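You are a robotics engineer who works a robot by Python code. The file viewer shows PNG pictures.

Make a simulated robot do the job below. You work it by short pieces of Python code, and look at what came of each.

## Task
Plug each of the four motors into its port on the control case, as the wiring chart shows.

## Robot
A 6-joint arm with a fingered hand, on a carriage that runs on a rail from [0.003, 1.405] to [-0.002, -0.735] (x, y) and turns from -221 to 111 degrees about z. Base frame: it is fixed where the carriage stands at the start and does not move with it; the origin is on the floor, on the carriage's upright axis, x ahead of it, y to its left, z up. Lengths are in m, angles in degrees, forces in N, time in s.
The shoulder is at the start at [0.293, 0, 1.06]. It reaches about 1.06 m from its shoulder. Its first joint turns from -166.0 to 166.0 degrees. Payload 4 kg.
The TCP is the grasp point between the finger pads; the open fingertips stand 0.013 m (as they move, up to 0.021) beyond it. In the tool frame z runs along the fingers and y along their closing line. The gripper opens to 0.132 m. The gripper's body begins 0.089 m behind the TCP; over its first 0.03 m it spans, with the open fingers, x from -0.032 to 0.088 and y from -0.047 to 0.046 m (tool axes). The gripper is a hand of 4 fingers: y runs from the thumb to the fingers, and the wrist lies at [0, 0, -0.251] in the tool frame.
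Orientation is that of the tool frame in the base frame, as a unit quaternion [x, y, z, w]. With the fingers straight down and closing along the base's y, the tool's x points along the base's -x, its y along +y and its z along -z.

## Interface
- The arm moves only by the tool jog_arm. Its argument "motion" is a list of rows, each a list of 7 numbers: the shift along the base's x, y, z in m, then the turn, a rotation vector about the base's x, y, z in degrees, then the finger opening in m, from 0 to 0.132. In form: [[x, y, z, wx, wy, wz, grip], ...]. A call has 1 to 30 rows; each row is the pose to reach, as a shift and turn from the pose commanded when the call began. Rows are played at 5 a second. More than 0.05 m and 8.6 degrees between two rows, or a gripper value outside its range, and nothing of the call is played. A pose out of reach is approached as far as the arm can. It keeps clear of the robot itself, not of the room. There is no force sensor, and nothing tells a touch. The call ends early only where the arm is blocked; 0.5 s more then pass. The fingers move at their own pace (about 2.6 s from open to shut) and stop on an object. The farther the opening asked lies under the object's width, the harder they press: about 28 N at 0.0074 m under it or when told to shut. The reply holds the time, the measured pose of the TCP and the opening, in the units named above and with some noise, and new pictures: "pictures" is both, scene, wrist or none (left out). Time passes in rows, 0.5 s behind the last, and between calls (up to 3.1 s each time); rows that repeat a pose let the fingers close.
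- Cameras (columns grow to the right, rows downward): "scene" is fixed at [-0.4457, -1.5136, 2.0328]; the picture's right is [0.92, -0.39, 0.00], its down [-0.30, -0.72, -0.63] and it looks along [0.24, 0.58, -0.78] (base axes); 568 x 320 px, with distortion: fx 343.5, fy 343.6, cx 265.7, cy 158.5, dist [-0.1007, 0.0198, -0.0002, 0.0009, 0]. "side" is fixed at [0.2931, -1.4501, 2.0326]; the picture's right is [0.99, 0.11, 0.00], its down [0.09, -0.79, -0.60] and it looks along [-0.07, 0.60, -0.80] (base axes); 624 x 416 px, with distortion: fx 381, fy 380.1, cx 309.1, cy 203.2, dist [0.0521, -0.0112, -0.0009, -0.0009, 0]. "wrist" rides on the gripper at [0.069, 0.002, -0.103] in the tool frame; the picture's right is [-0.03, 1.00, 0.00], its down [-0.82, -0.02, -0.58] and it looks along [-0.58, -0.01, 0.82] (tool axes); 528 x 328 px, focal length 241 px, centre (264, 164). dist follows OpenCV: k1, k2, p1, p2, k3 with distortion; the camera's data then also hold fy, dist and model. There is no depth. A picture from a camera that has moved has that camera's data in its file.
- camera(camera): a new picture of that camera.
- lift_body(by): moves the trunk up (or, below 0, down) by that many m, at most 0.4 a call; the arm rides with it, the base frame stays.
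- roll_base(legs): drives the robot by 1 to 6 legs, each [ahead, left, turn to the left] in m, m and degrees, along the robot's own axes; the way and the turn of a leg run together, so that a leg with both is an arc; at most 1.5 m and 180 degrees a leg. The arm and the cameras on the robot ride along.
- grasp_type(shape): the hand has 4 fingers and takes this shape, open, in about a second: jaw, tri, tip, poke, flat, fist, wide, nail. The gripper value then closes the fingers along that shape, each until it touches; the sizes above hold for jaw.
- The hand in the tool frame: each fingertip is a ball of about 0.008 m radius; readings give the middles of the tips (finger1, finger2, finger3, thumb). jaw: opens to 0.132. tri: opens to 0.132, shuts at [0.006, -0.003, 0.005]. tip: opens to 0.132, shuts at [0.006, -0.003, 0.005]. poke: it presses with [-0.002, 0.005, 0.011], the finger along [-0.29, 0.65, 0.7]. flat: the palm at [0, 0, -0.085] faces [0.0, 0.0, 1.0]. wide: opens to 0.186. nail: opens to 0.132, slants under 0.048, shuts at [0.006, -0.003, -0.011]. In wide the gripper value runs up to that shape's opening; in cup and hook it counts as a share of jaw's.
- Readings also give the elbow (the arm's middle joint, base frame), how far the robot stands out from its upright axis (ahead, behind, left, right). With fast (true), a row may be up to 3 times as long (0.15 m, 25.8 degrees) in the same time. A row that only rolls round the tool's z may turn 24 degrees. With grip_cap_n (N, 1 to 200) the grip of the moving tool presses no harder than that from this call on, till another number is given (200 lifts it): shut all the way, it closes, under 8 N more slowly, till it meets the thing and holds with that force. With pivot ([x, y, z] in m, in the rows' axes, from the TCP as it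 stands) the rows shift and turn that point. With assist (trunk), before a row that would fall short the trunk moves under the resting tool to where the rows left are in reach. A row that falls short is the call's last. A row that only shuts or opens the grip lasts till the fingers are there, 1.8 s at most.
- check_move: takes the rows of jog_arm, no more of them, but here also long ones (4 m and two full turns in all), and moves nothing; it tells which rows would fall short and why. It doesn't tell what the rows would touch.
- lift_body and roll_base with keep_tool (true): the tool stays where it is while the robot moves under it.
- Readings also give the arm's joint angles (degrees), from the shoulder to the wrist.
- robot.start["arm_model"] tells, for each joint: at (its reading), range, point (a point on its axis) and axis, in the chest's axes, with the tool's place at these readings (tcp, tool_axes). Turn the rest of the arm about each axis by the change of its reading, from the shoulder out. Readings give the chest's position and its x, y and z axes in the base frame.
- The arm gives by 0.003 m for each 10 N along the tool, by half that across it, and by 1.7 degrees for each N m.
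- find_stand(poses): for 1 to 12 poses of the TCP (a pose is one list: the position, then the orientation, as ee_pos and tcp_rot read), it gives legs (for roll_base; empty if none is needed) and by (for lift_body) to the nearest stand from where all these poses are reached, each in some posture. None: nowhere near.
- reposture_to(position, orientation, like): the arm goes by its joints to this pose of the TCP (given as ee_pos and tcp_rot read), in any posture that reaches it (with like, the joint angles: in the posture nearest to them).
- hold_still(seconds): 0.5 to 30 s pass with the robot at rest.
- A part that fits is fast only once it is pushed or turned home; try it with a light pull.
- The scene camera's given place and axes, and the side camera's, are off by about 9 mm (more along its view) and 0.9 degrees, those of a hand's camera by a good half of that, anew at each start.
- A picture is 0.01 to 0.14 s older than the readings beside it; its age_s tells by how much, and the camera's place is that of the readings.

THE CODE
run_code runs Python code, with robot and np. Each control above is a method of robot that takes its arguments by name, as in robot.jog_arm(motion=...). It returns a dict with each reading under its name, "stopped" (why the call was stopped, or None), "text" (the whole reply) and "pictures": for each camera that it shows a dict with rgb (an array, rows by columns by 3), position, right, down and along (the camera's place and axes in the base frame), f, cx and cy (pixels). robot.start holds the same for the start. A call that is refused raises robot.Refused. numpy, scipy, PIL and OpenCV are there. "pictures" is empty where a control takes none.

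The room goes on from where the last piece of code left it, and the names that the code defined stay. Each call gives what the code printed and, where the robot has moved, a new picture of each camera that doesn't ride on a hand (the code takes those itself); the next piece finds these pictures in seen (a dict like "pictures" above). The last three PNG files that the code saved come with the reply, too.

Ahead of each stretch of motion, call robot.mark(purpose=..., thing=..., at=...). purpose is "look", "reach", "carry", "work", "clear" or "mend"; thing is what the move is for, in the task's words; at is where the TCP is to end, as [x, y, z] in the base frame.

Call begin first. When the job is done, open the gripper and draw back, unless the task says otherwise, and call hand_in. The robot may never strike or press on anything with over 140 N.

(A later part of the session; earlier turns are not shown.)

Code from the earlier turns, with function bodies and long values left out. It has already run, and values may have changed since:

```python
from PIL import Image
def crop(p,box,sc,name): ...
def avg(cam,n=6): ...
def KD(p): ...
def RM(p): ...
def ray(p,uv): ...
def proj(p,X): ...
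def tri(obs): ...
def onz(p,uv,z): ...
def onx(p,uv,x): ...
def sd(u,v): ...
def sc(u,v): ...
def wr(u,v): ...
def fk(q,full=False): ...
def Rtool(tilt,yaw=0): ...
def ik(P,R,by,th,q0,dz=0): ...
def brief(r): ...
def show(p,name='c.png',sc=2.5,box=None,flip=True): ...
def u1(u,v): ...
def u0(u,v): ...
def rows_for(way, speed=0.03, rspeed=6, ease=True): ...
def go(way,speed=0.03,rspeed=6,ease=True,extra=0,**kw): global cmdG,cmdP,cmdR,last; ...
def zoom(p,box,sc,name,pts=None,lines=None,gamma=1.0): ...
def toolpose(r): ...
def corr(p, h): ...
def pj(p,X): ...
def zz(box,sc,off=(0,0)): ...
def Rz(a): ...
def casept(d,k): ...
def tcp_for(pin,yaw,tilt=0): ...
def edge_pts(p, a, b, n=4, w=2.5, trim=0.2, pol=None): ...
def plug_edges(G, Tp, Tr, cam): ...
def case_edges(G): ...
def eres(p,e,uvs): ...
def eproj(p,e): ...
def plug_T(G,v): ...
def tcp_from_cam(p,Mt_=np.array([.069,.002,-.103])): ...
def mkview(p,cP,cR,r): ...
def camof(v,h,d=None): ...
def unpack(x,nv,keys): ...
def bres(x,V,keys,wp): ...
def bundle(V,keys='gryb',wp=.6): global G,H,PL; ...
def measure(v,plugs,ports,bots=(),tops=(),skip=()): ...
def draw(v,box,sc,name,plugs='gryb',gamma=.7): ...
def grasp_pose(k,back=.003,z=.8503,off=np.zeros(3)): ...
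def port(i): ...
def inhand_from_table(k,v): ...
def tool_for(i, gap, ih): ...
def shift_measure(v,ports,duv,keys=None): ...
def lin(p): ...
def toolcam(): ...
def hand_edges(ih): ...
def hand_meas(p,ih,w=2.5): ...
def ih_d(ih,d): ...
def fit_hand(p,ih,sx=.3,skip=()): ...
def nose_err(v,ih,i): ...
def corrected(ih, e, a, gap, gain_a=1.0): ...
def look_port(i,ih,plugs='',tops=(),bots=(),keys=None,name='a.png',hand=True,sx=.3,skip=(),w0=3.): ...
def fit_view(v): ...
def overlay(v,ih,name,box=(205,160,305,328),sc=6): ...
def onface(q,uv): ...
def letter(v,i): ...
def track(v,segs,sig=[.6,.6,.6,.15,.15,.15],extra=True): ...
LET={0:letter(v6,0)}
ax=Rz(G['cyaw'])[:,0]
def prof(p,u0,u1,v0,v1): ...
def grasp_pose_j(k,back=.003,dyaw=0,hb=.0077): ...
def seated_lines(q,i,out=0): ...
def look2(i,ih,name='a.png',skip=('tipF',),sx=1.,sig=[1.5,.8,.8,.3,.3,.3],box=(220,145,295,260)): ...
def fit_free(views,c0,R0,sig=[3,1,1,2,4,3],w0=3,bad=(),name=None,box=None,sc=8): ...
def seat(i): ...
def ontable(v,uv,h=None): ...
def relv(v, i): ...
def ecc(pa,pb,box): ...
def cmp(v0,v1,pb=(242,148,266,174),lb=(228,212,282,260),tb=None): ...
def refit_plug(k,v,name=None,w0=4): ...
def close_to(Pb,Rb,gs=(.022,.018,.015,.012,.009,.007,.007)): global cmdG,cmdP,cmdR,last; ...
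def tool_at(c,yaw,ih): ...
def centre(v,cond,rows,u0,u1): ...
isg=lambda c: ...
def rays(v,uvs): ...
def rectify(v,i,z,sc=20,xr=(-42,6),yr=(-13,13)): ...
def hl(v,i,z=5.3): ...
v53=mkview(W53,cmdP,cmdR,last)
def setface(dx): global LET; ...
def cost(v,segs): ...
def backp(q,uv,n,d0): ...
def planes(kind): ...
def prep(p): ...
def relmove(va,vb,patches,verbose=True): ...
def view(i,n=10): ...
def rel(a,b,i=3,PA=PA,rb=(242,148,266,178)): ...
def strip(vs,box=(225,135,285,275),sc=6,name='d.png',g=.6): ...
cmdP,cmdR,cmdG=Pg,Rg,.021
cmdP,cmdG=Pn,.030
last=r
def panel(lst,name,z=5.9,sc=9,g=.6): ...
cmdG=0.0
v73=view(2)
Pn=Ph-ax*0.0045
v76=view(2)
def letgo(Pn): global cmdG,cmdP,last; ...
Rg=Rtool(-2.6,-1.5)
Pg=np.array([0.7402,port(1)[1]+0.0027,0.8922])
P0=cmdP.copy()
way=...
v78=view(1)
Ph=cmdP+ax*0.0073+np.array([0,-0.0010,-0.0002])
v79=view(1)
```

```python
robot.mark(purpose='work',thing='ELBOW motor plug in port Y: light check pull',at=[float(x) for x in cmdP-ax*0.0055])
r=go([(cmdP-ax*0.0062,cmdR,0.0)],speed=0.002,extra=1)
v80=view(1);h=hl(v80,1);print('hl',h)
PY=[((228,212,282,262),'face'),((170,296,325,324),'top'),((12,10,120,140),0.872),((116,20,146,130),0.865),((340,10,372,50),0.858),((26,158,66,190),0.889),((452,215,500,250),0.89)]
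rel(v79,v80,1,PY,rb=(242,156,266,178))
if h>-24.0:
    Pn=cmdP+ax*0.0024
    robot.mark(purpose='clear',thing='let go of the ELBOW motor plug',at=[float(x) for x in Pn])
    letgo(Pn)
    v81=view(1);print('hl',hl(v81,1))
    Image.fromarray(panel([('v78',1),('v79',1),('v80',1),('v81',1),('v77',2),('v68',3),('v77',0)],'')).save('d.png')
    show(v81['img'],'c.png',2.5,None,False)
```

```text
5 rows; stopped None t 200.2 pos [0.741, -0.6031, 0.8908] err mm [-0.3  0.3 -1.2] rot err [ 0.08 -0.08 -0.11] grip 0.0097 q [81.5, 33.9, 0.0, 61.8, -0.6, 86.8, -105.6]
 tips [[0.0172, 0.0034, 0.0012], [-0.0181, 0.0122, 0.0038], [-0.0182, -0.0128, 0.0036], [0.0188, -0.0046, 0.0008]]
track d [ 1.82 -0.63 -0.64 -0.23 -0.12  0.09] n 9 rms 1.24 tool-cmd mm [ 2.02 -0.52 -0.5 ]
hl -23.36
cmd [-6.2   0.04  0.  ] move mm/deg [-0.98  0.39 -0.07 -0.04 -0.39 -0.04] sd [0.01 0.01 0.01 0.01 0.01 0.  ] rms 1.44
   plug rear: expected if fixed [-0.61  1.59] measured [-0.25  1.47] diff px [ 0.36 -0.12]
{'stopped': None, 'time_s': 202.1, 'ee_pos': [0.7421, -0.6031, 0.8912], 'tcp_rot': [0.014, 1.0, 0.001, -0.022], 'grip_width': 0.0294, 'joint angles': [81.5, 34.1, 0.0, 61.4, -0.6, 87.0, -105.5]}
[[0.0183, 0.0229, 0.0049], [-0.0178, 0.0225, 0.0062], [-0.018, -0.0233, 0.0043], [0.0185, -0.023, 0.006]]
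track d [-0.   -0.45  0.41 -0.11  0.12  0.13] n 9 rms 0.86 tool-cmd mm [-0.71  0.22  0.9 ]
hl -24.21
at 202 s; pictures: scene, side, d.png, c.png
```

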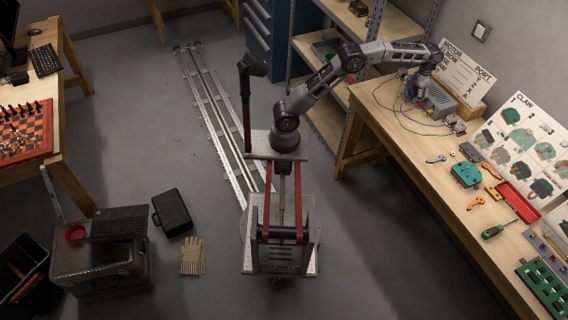

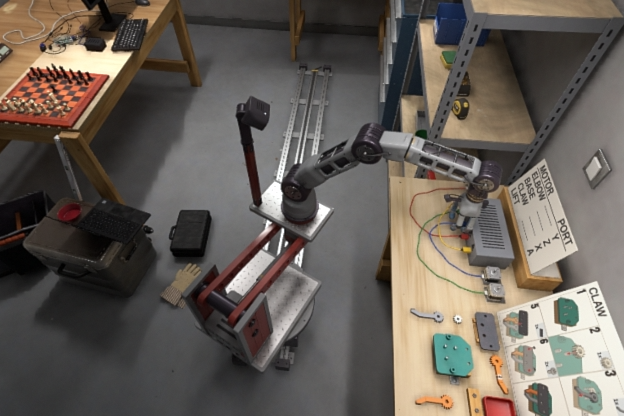

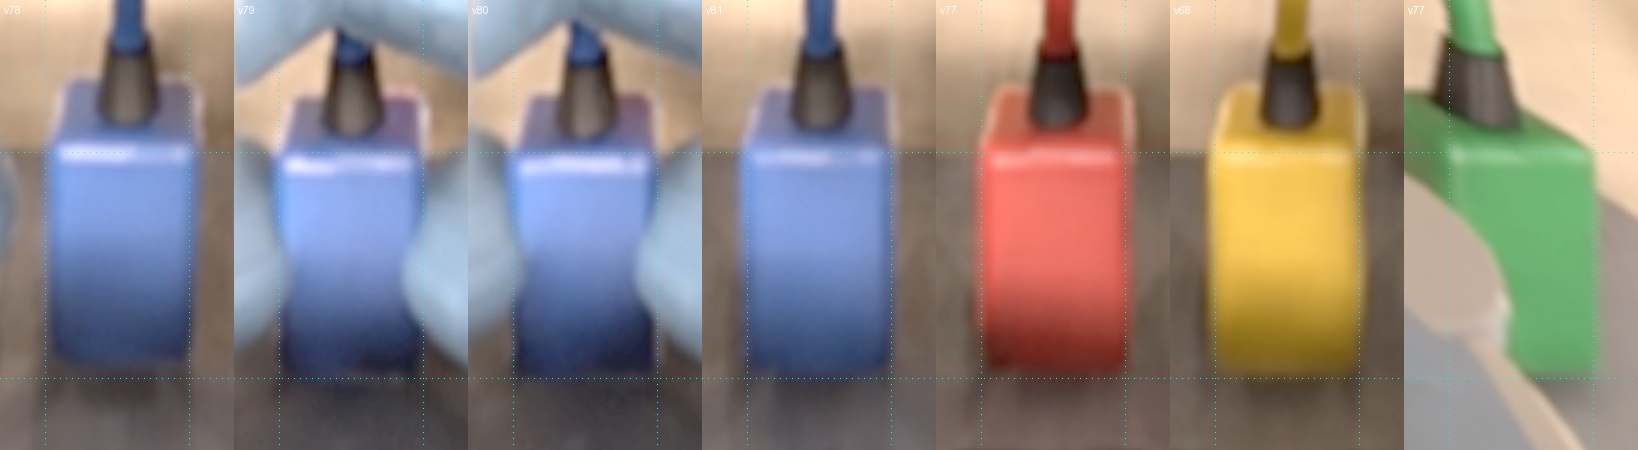

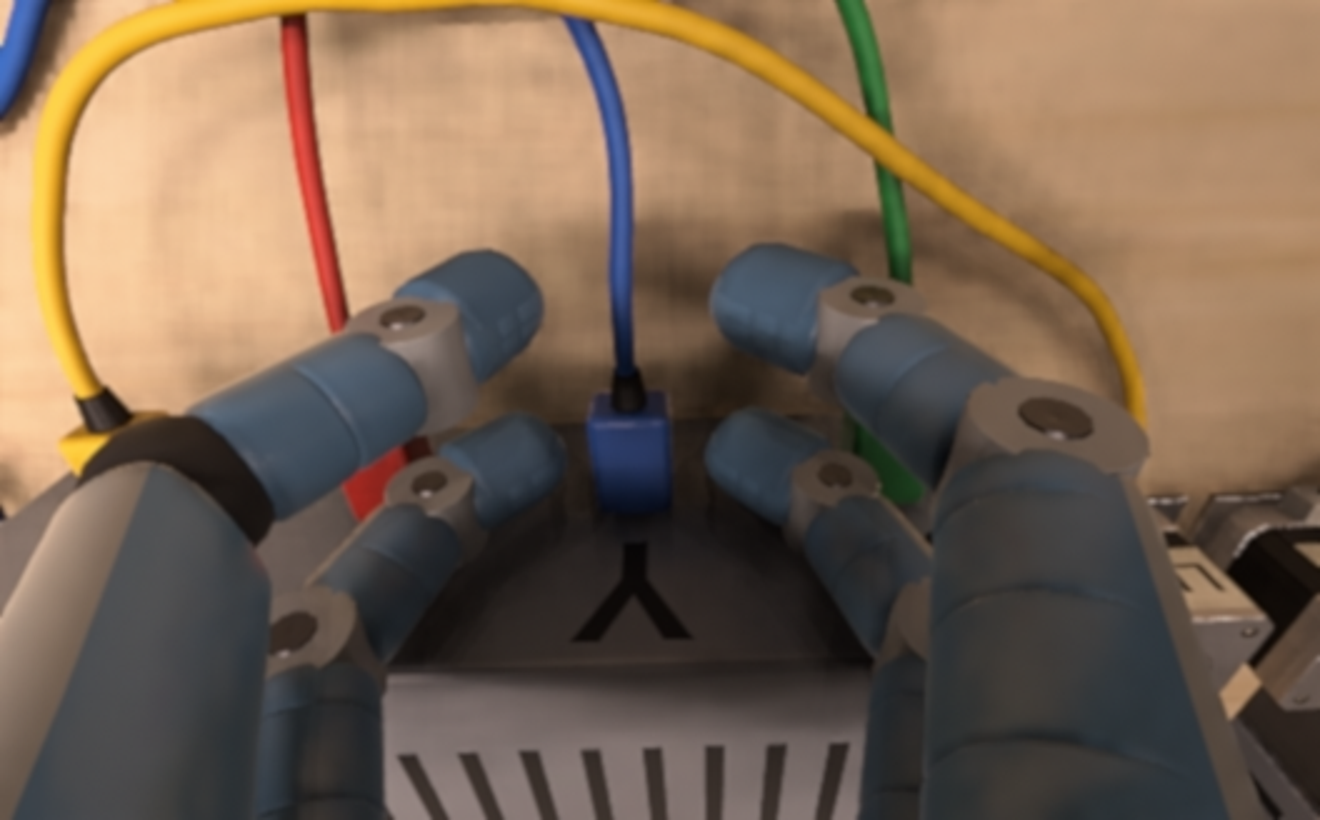

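```python
robot.mark(purpose='clear',thing='draw the hand back from the control case',at=[0.62,-0.632,1.03])
P0=cmdP.copy();Rt_=v53['cR']
way=[(P0+[-0.003,0,0.014],cmdR,.030),(P0+[-0.006,-0.003,0.032],cmdR,.040),(v53['cP'],Rt_,.132)]
r=go(way,speed=0.014,extra=0)
p=avg('wrist',16);v82=mkview(p,cmdP,cmdR,last)
track(v82,sum([list(LET[i]) for i in range(4)],[]),extra=False)
print([hl(v82,i) for i in range(4)],[hl(v53,i) for i in range(4)])
show(p,'c.png',2.6,None,False)
A=panel([('v53',3),('v53',2),('v53',1),('v53',0)],'');B=panel([('v82',3),('v82',2),('v82',1),('v82',0)],'')
Image.fromarray(np.vstack([A,B])).save('d.png')
```

```text
13 rows; stopped None t 205.2 pos [0.7239, -0.6316, 0.9757] err mm [-1.1  0.4  0.7] rot err [-0.23  0.34 -0.17] grip 0.083 q [84.6, 32.4, 0.0, 51.5, -0.3, 96.3, -109.7]
 tips [[0.0184, 0.0499, 0.0049], [-0.0181, 0.0496, 0.0058], [-0.0181, -0.0506, 0.0067], [0.0177, -0.0514, 0.0055]]
track d [ 0.21 -0.47  0.91 -0.11  0.48 -0.21] n 37 rms 1.75 tool-cmd mm [-0.15  0.15  1.54]
[-24.86, -24.43, -24.57, -24.86] [-24.86, -25.21, -25.43, -25.43]
at 206 s; pictures: scene, side, c.png, d.png
```

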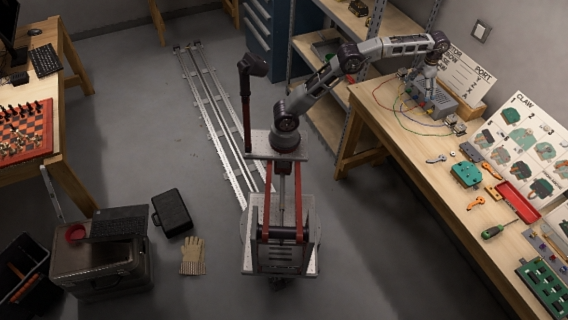

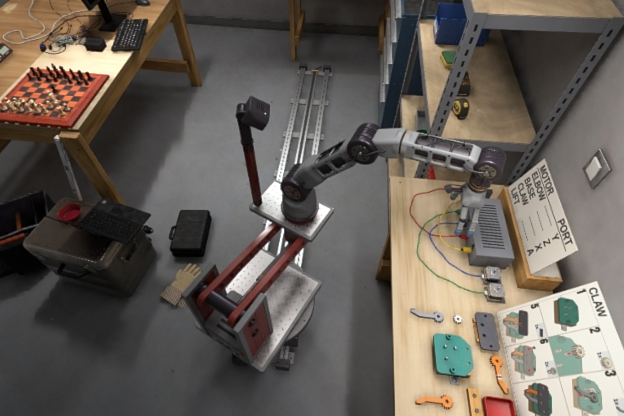

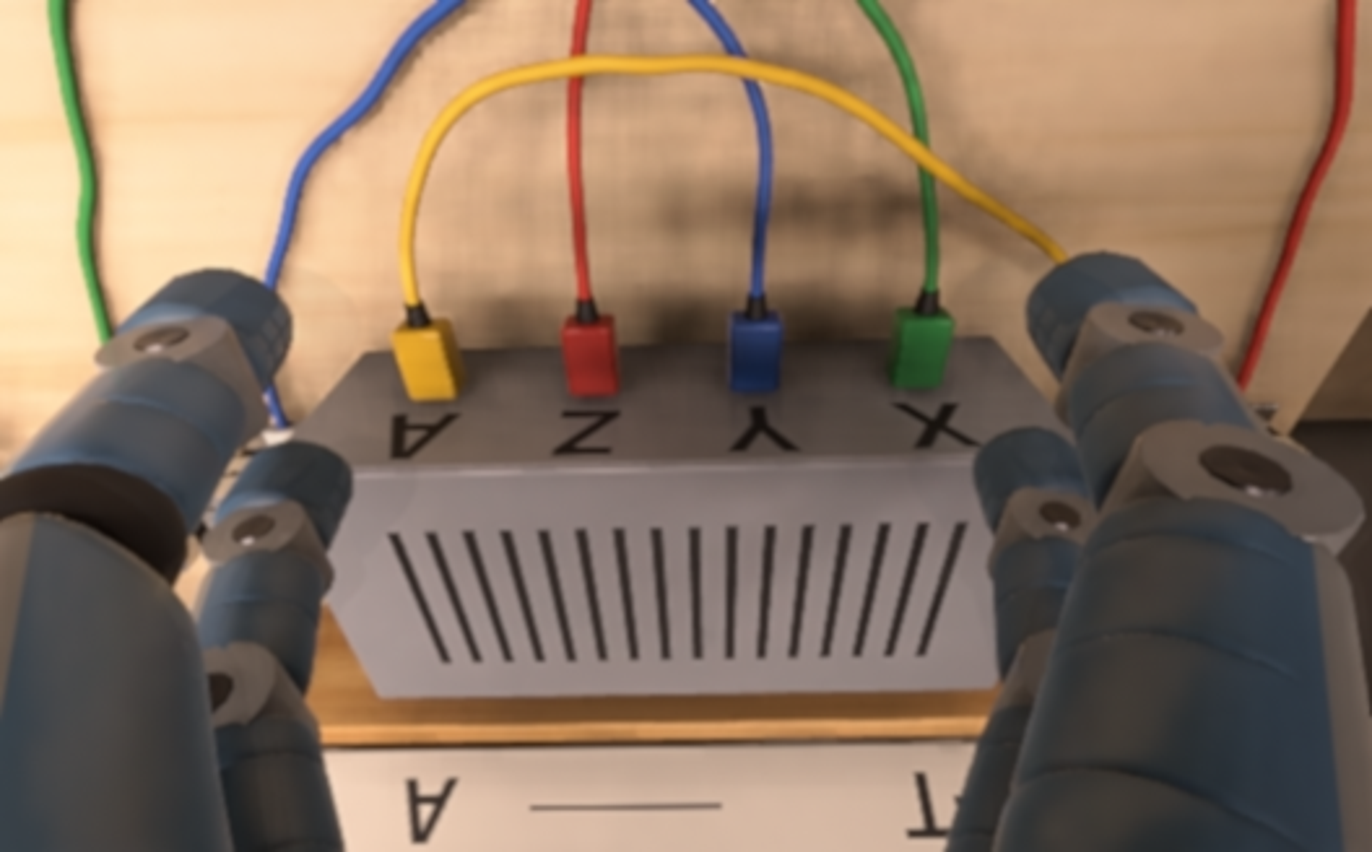

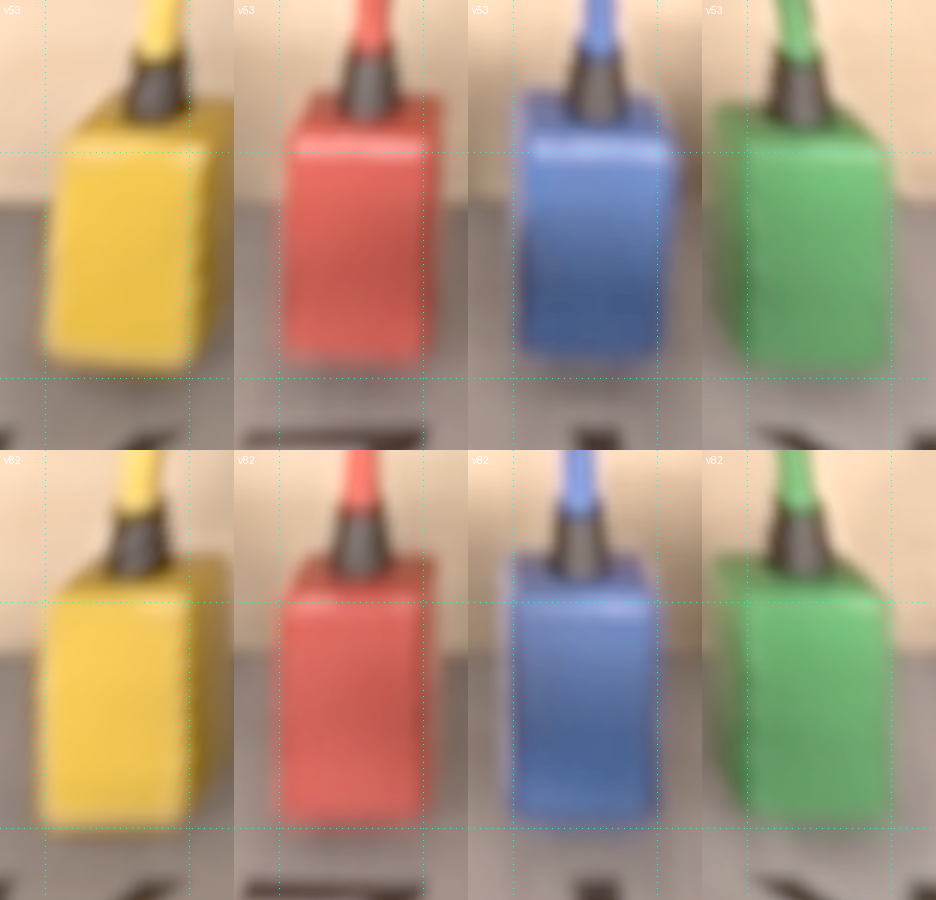

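```python
r=go([(np.array([0.62,-0.632,1.03]),cmdR,.132)],speed=0.025,extra=0)
p=avg('wrist',10);show(p,'c.png',2.6,None,True)
s=avg('side',10);show(s,'d.png',5,(385,145,624,325),False)
```

```text
6 rows; stopped None t 207.7 pos [0.6194, -0.6342, 1.0304] err mm [-0.6 -2.2  0.4] rot err [-0.23  0.   -0.17] grip 0.1312 q [88.7, 17.2, 0.0, 67.0, -0.1, 95.7, -113.9]
 tips [[0.0167, 0.074, 0.0051], [-0.0181, 0.0739, 0.0051], [-0.018, -0.0741, 0.0045], [0.0184, -0.0743, 0.005]]
at 208 s; pictures: scene, side, c.png, d.png
```

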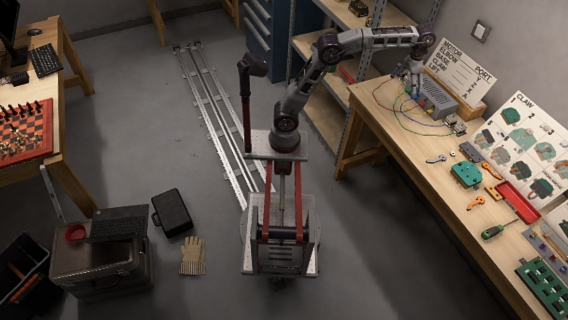

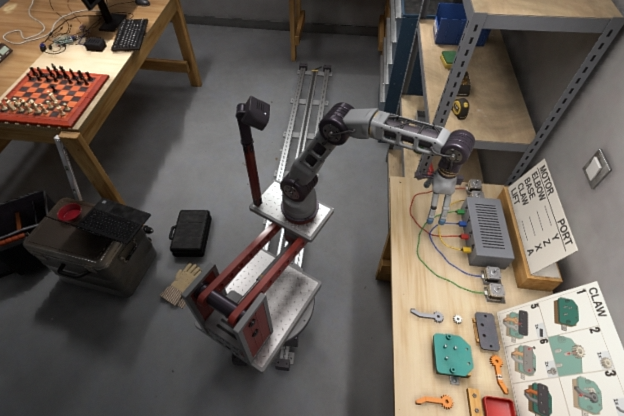

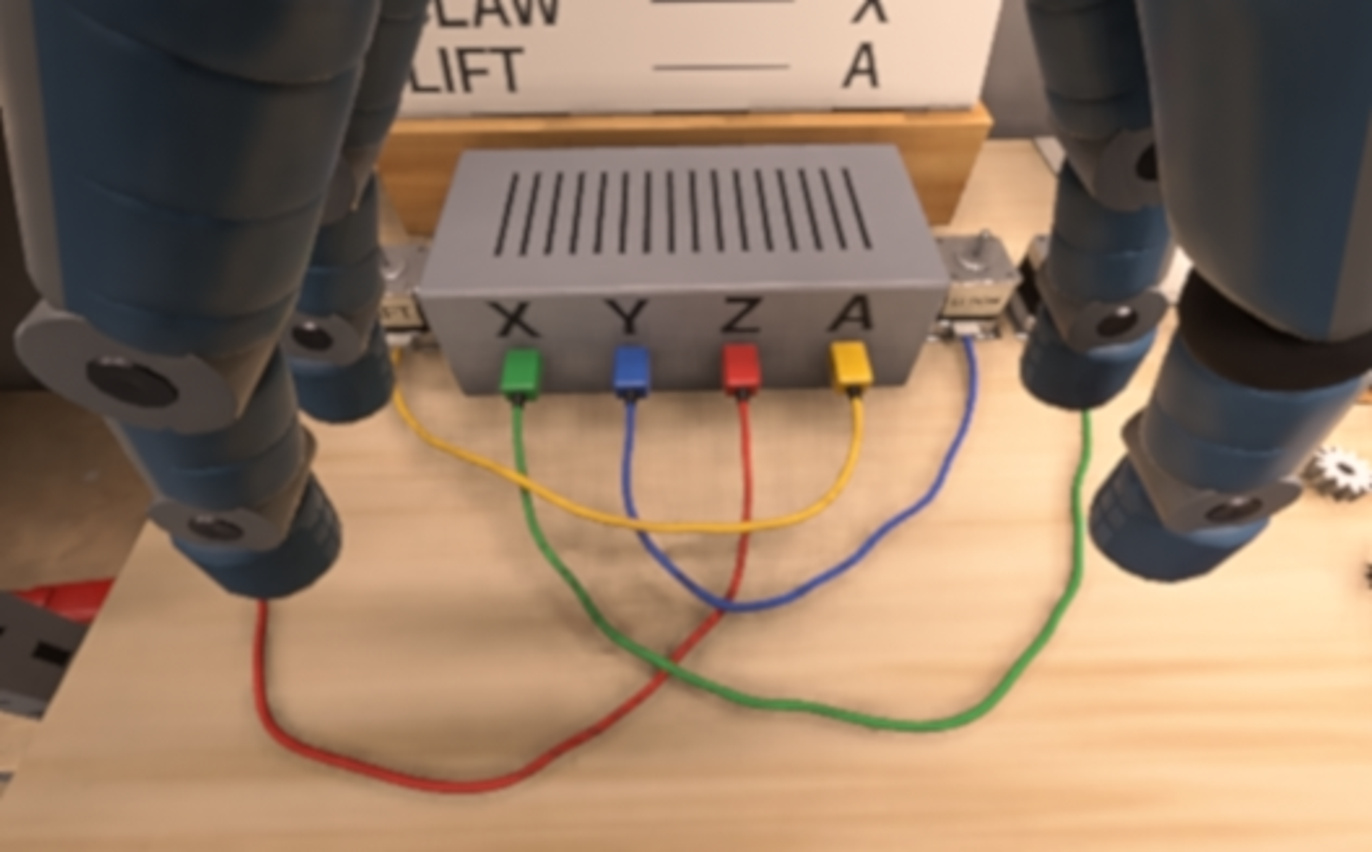

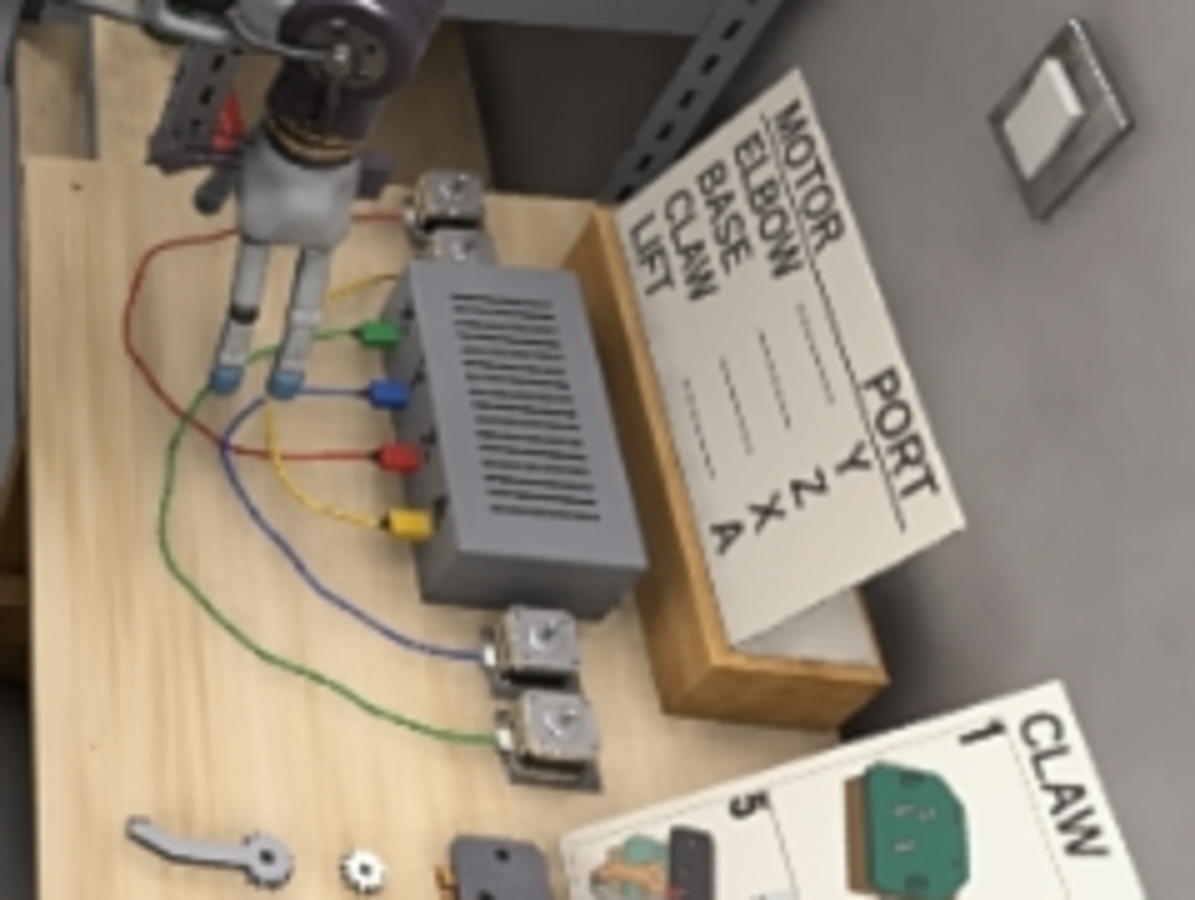

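Request:
hand_in()

```text
Handed in.
```

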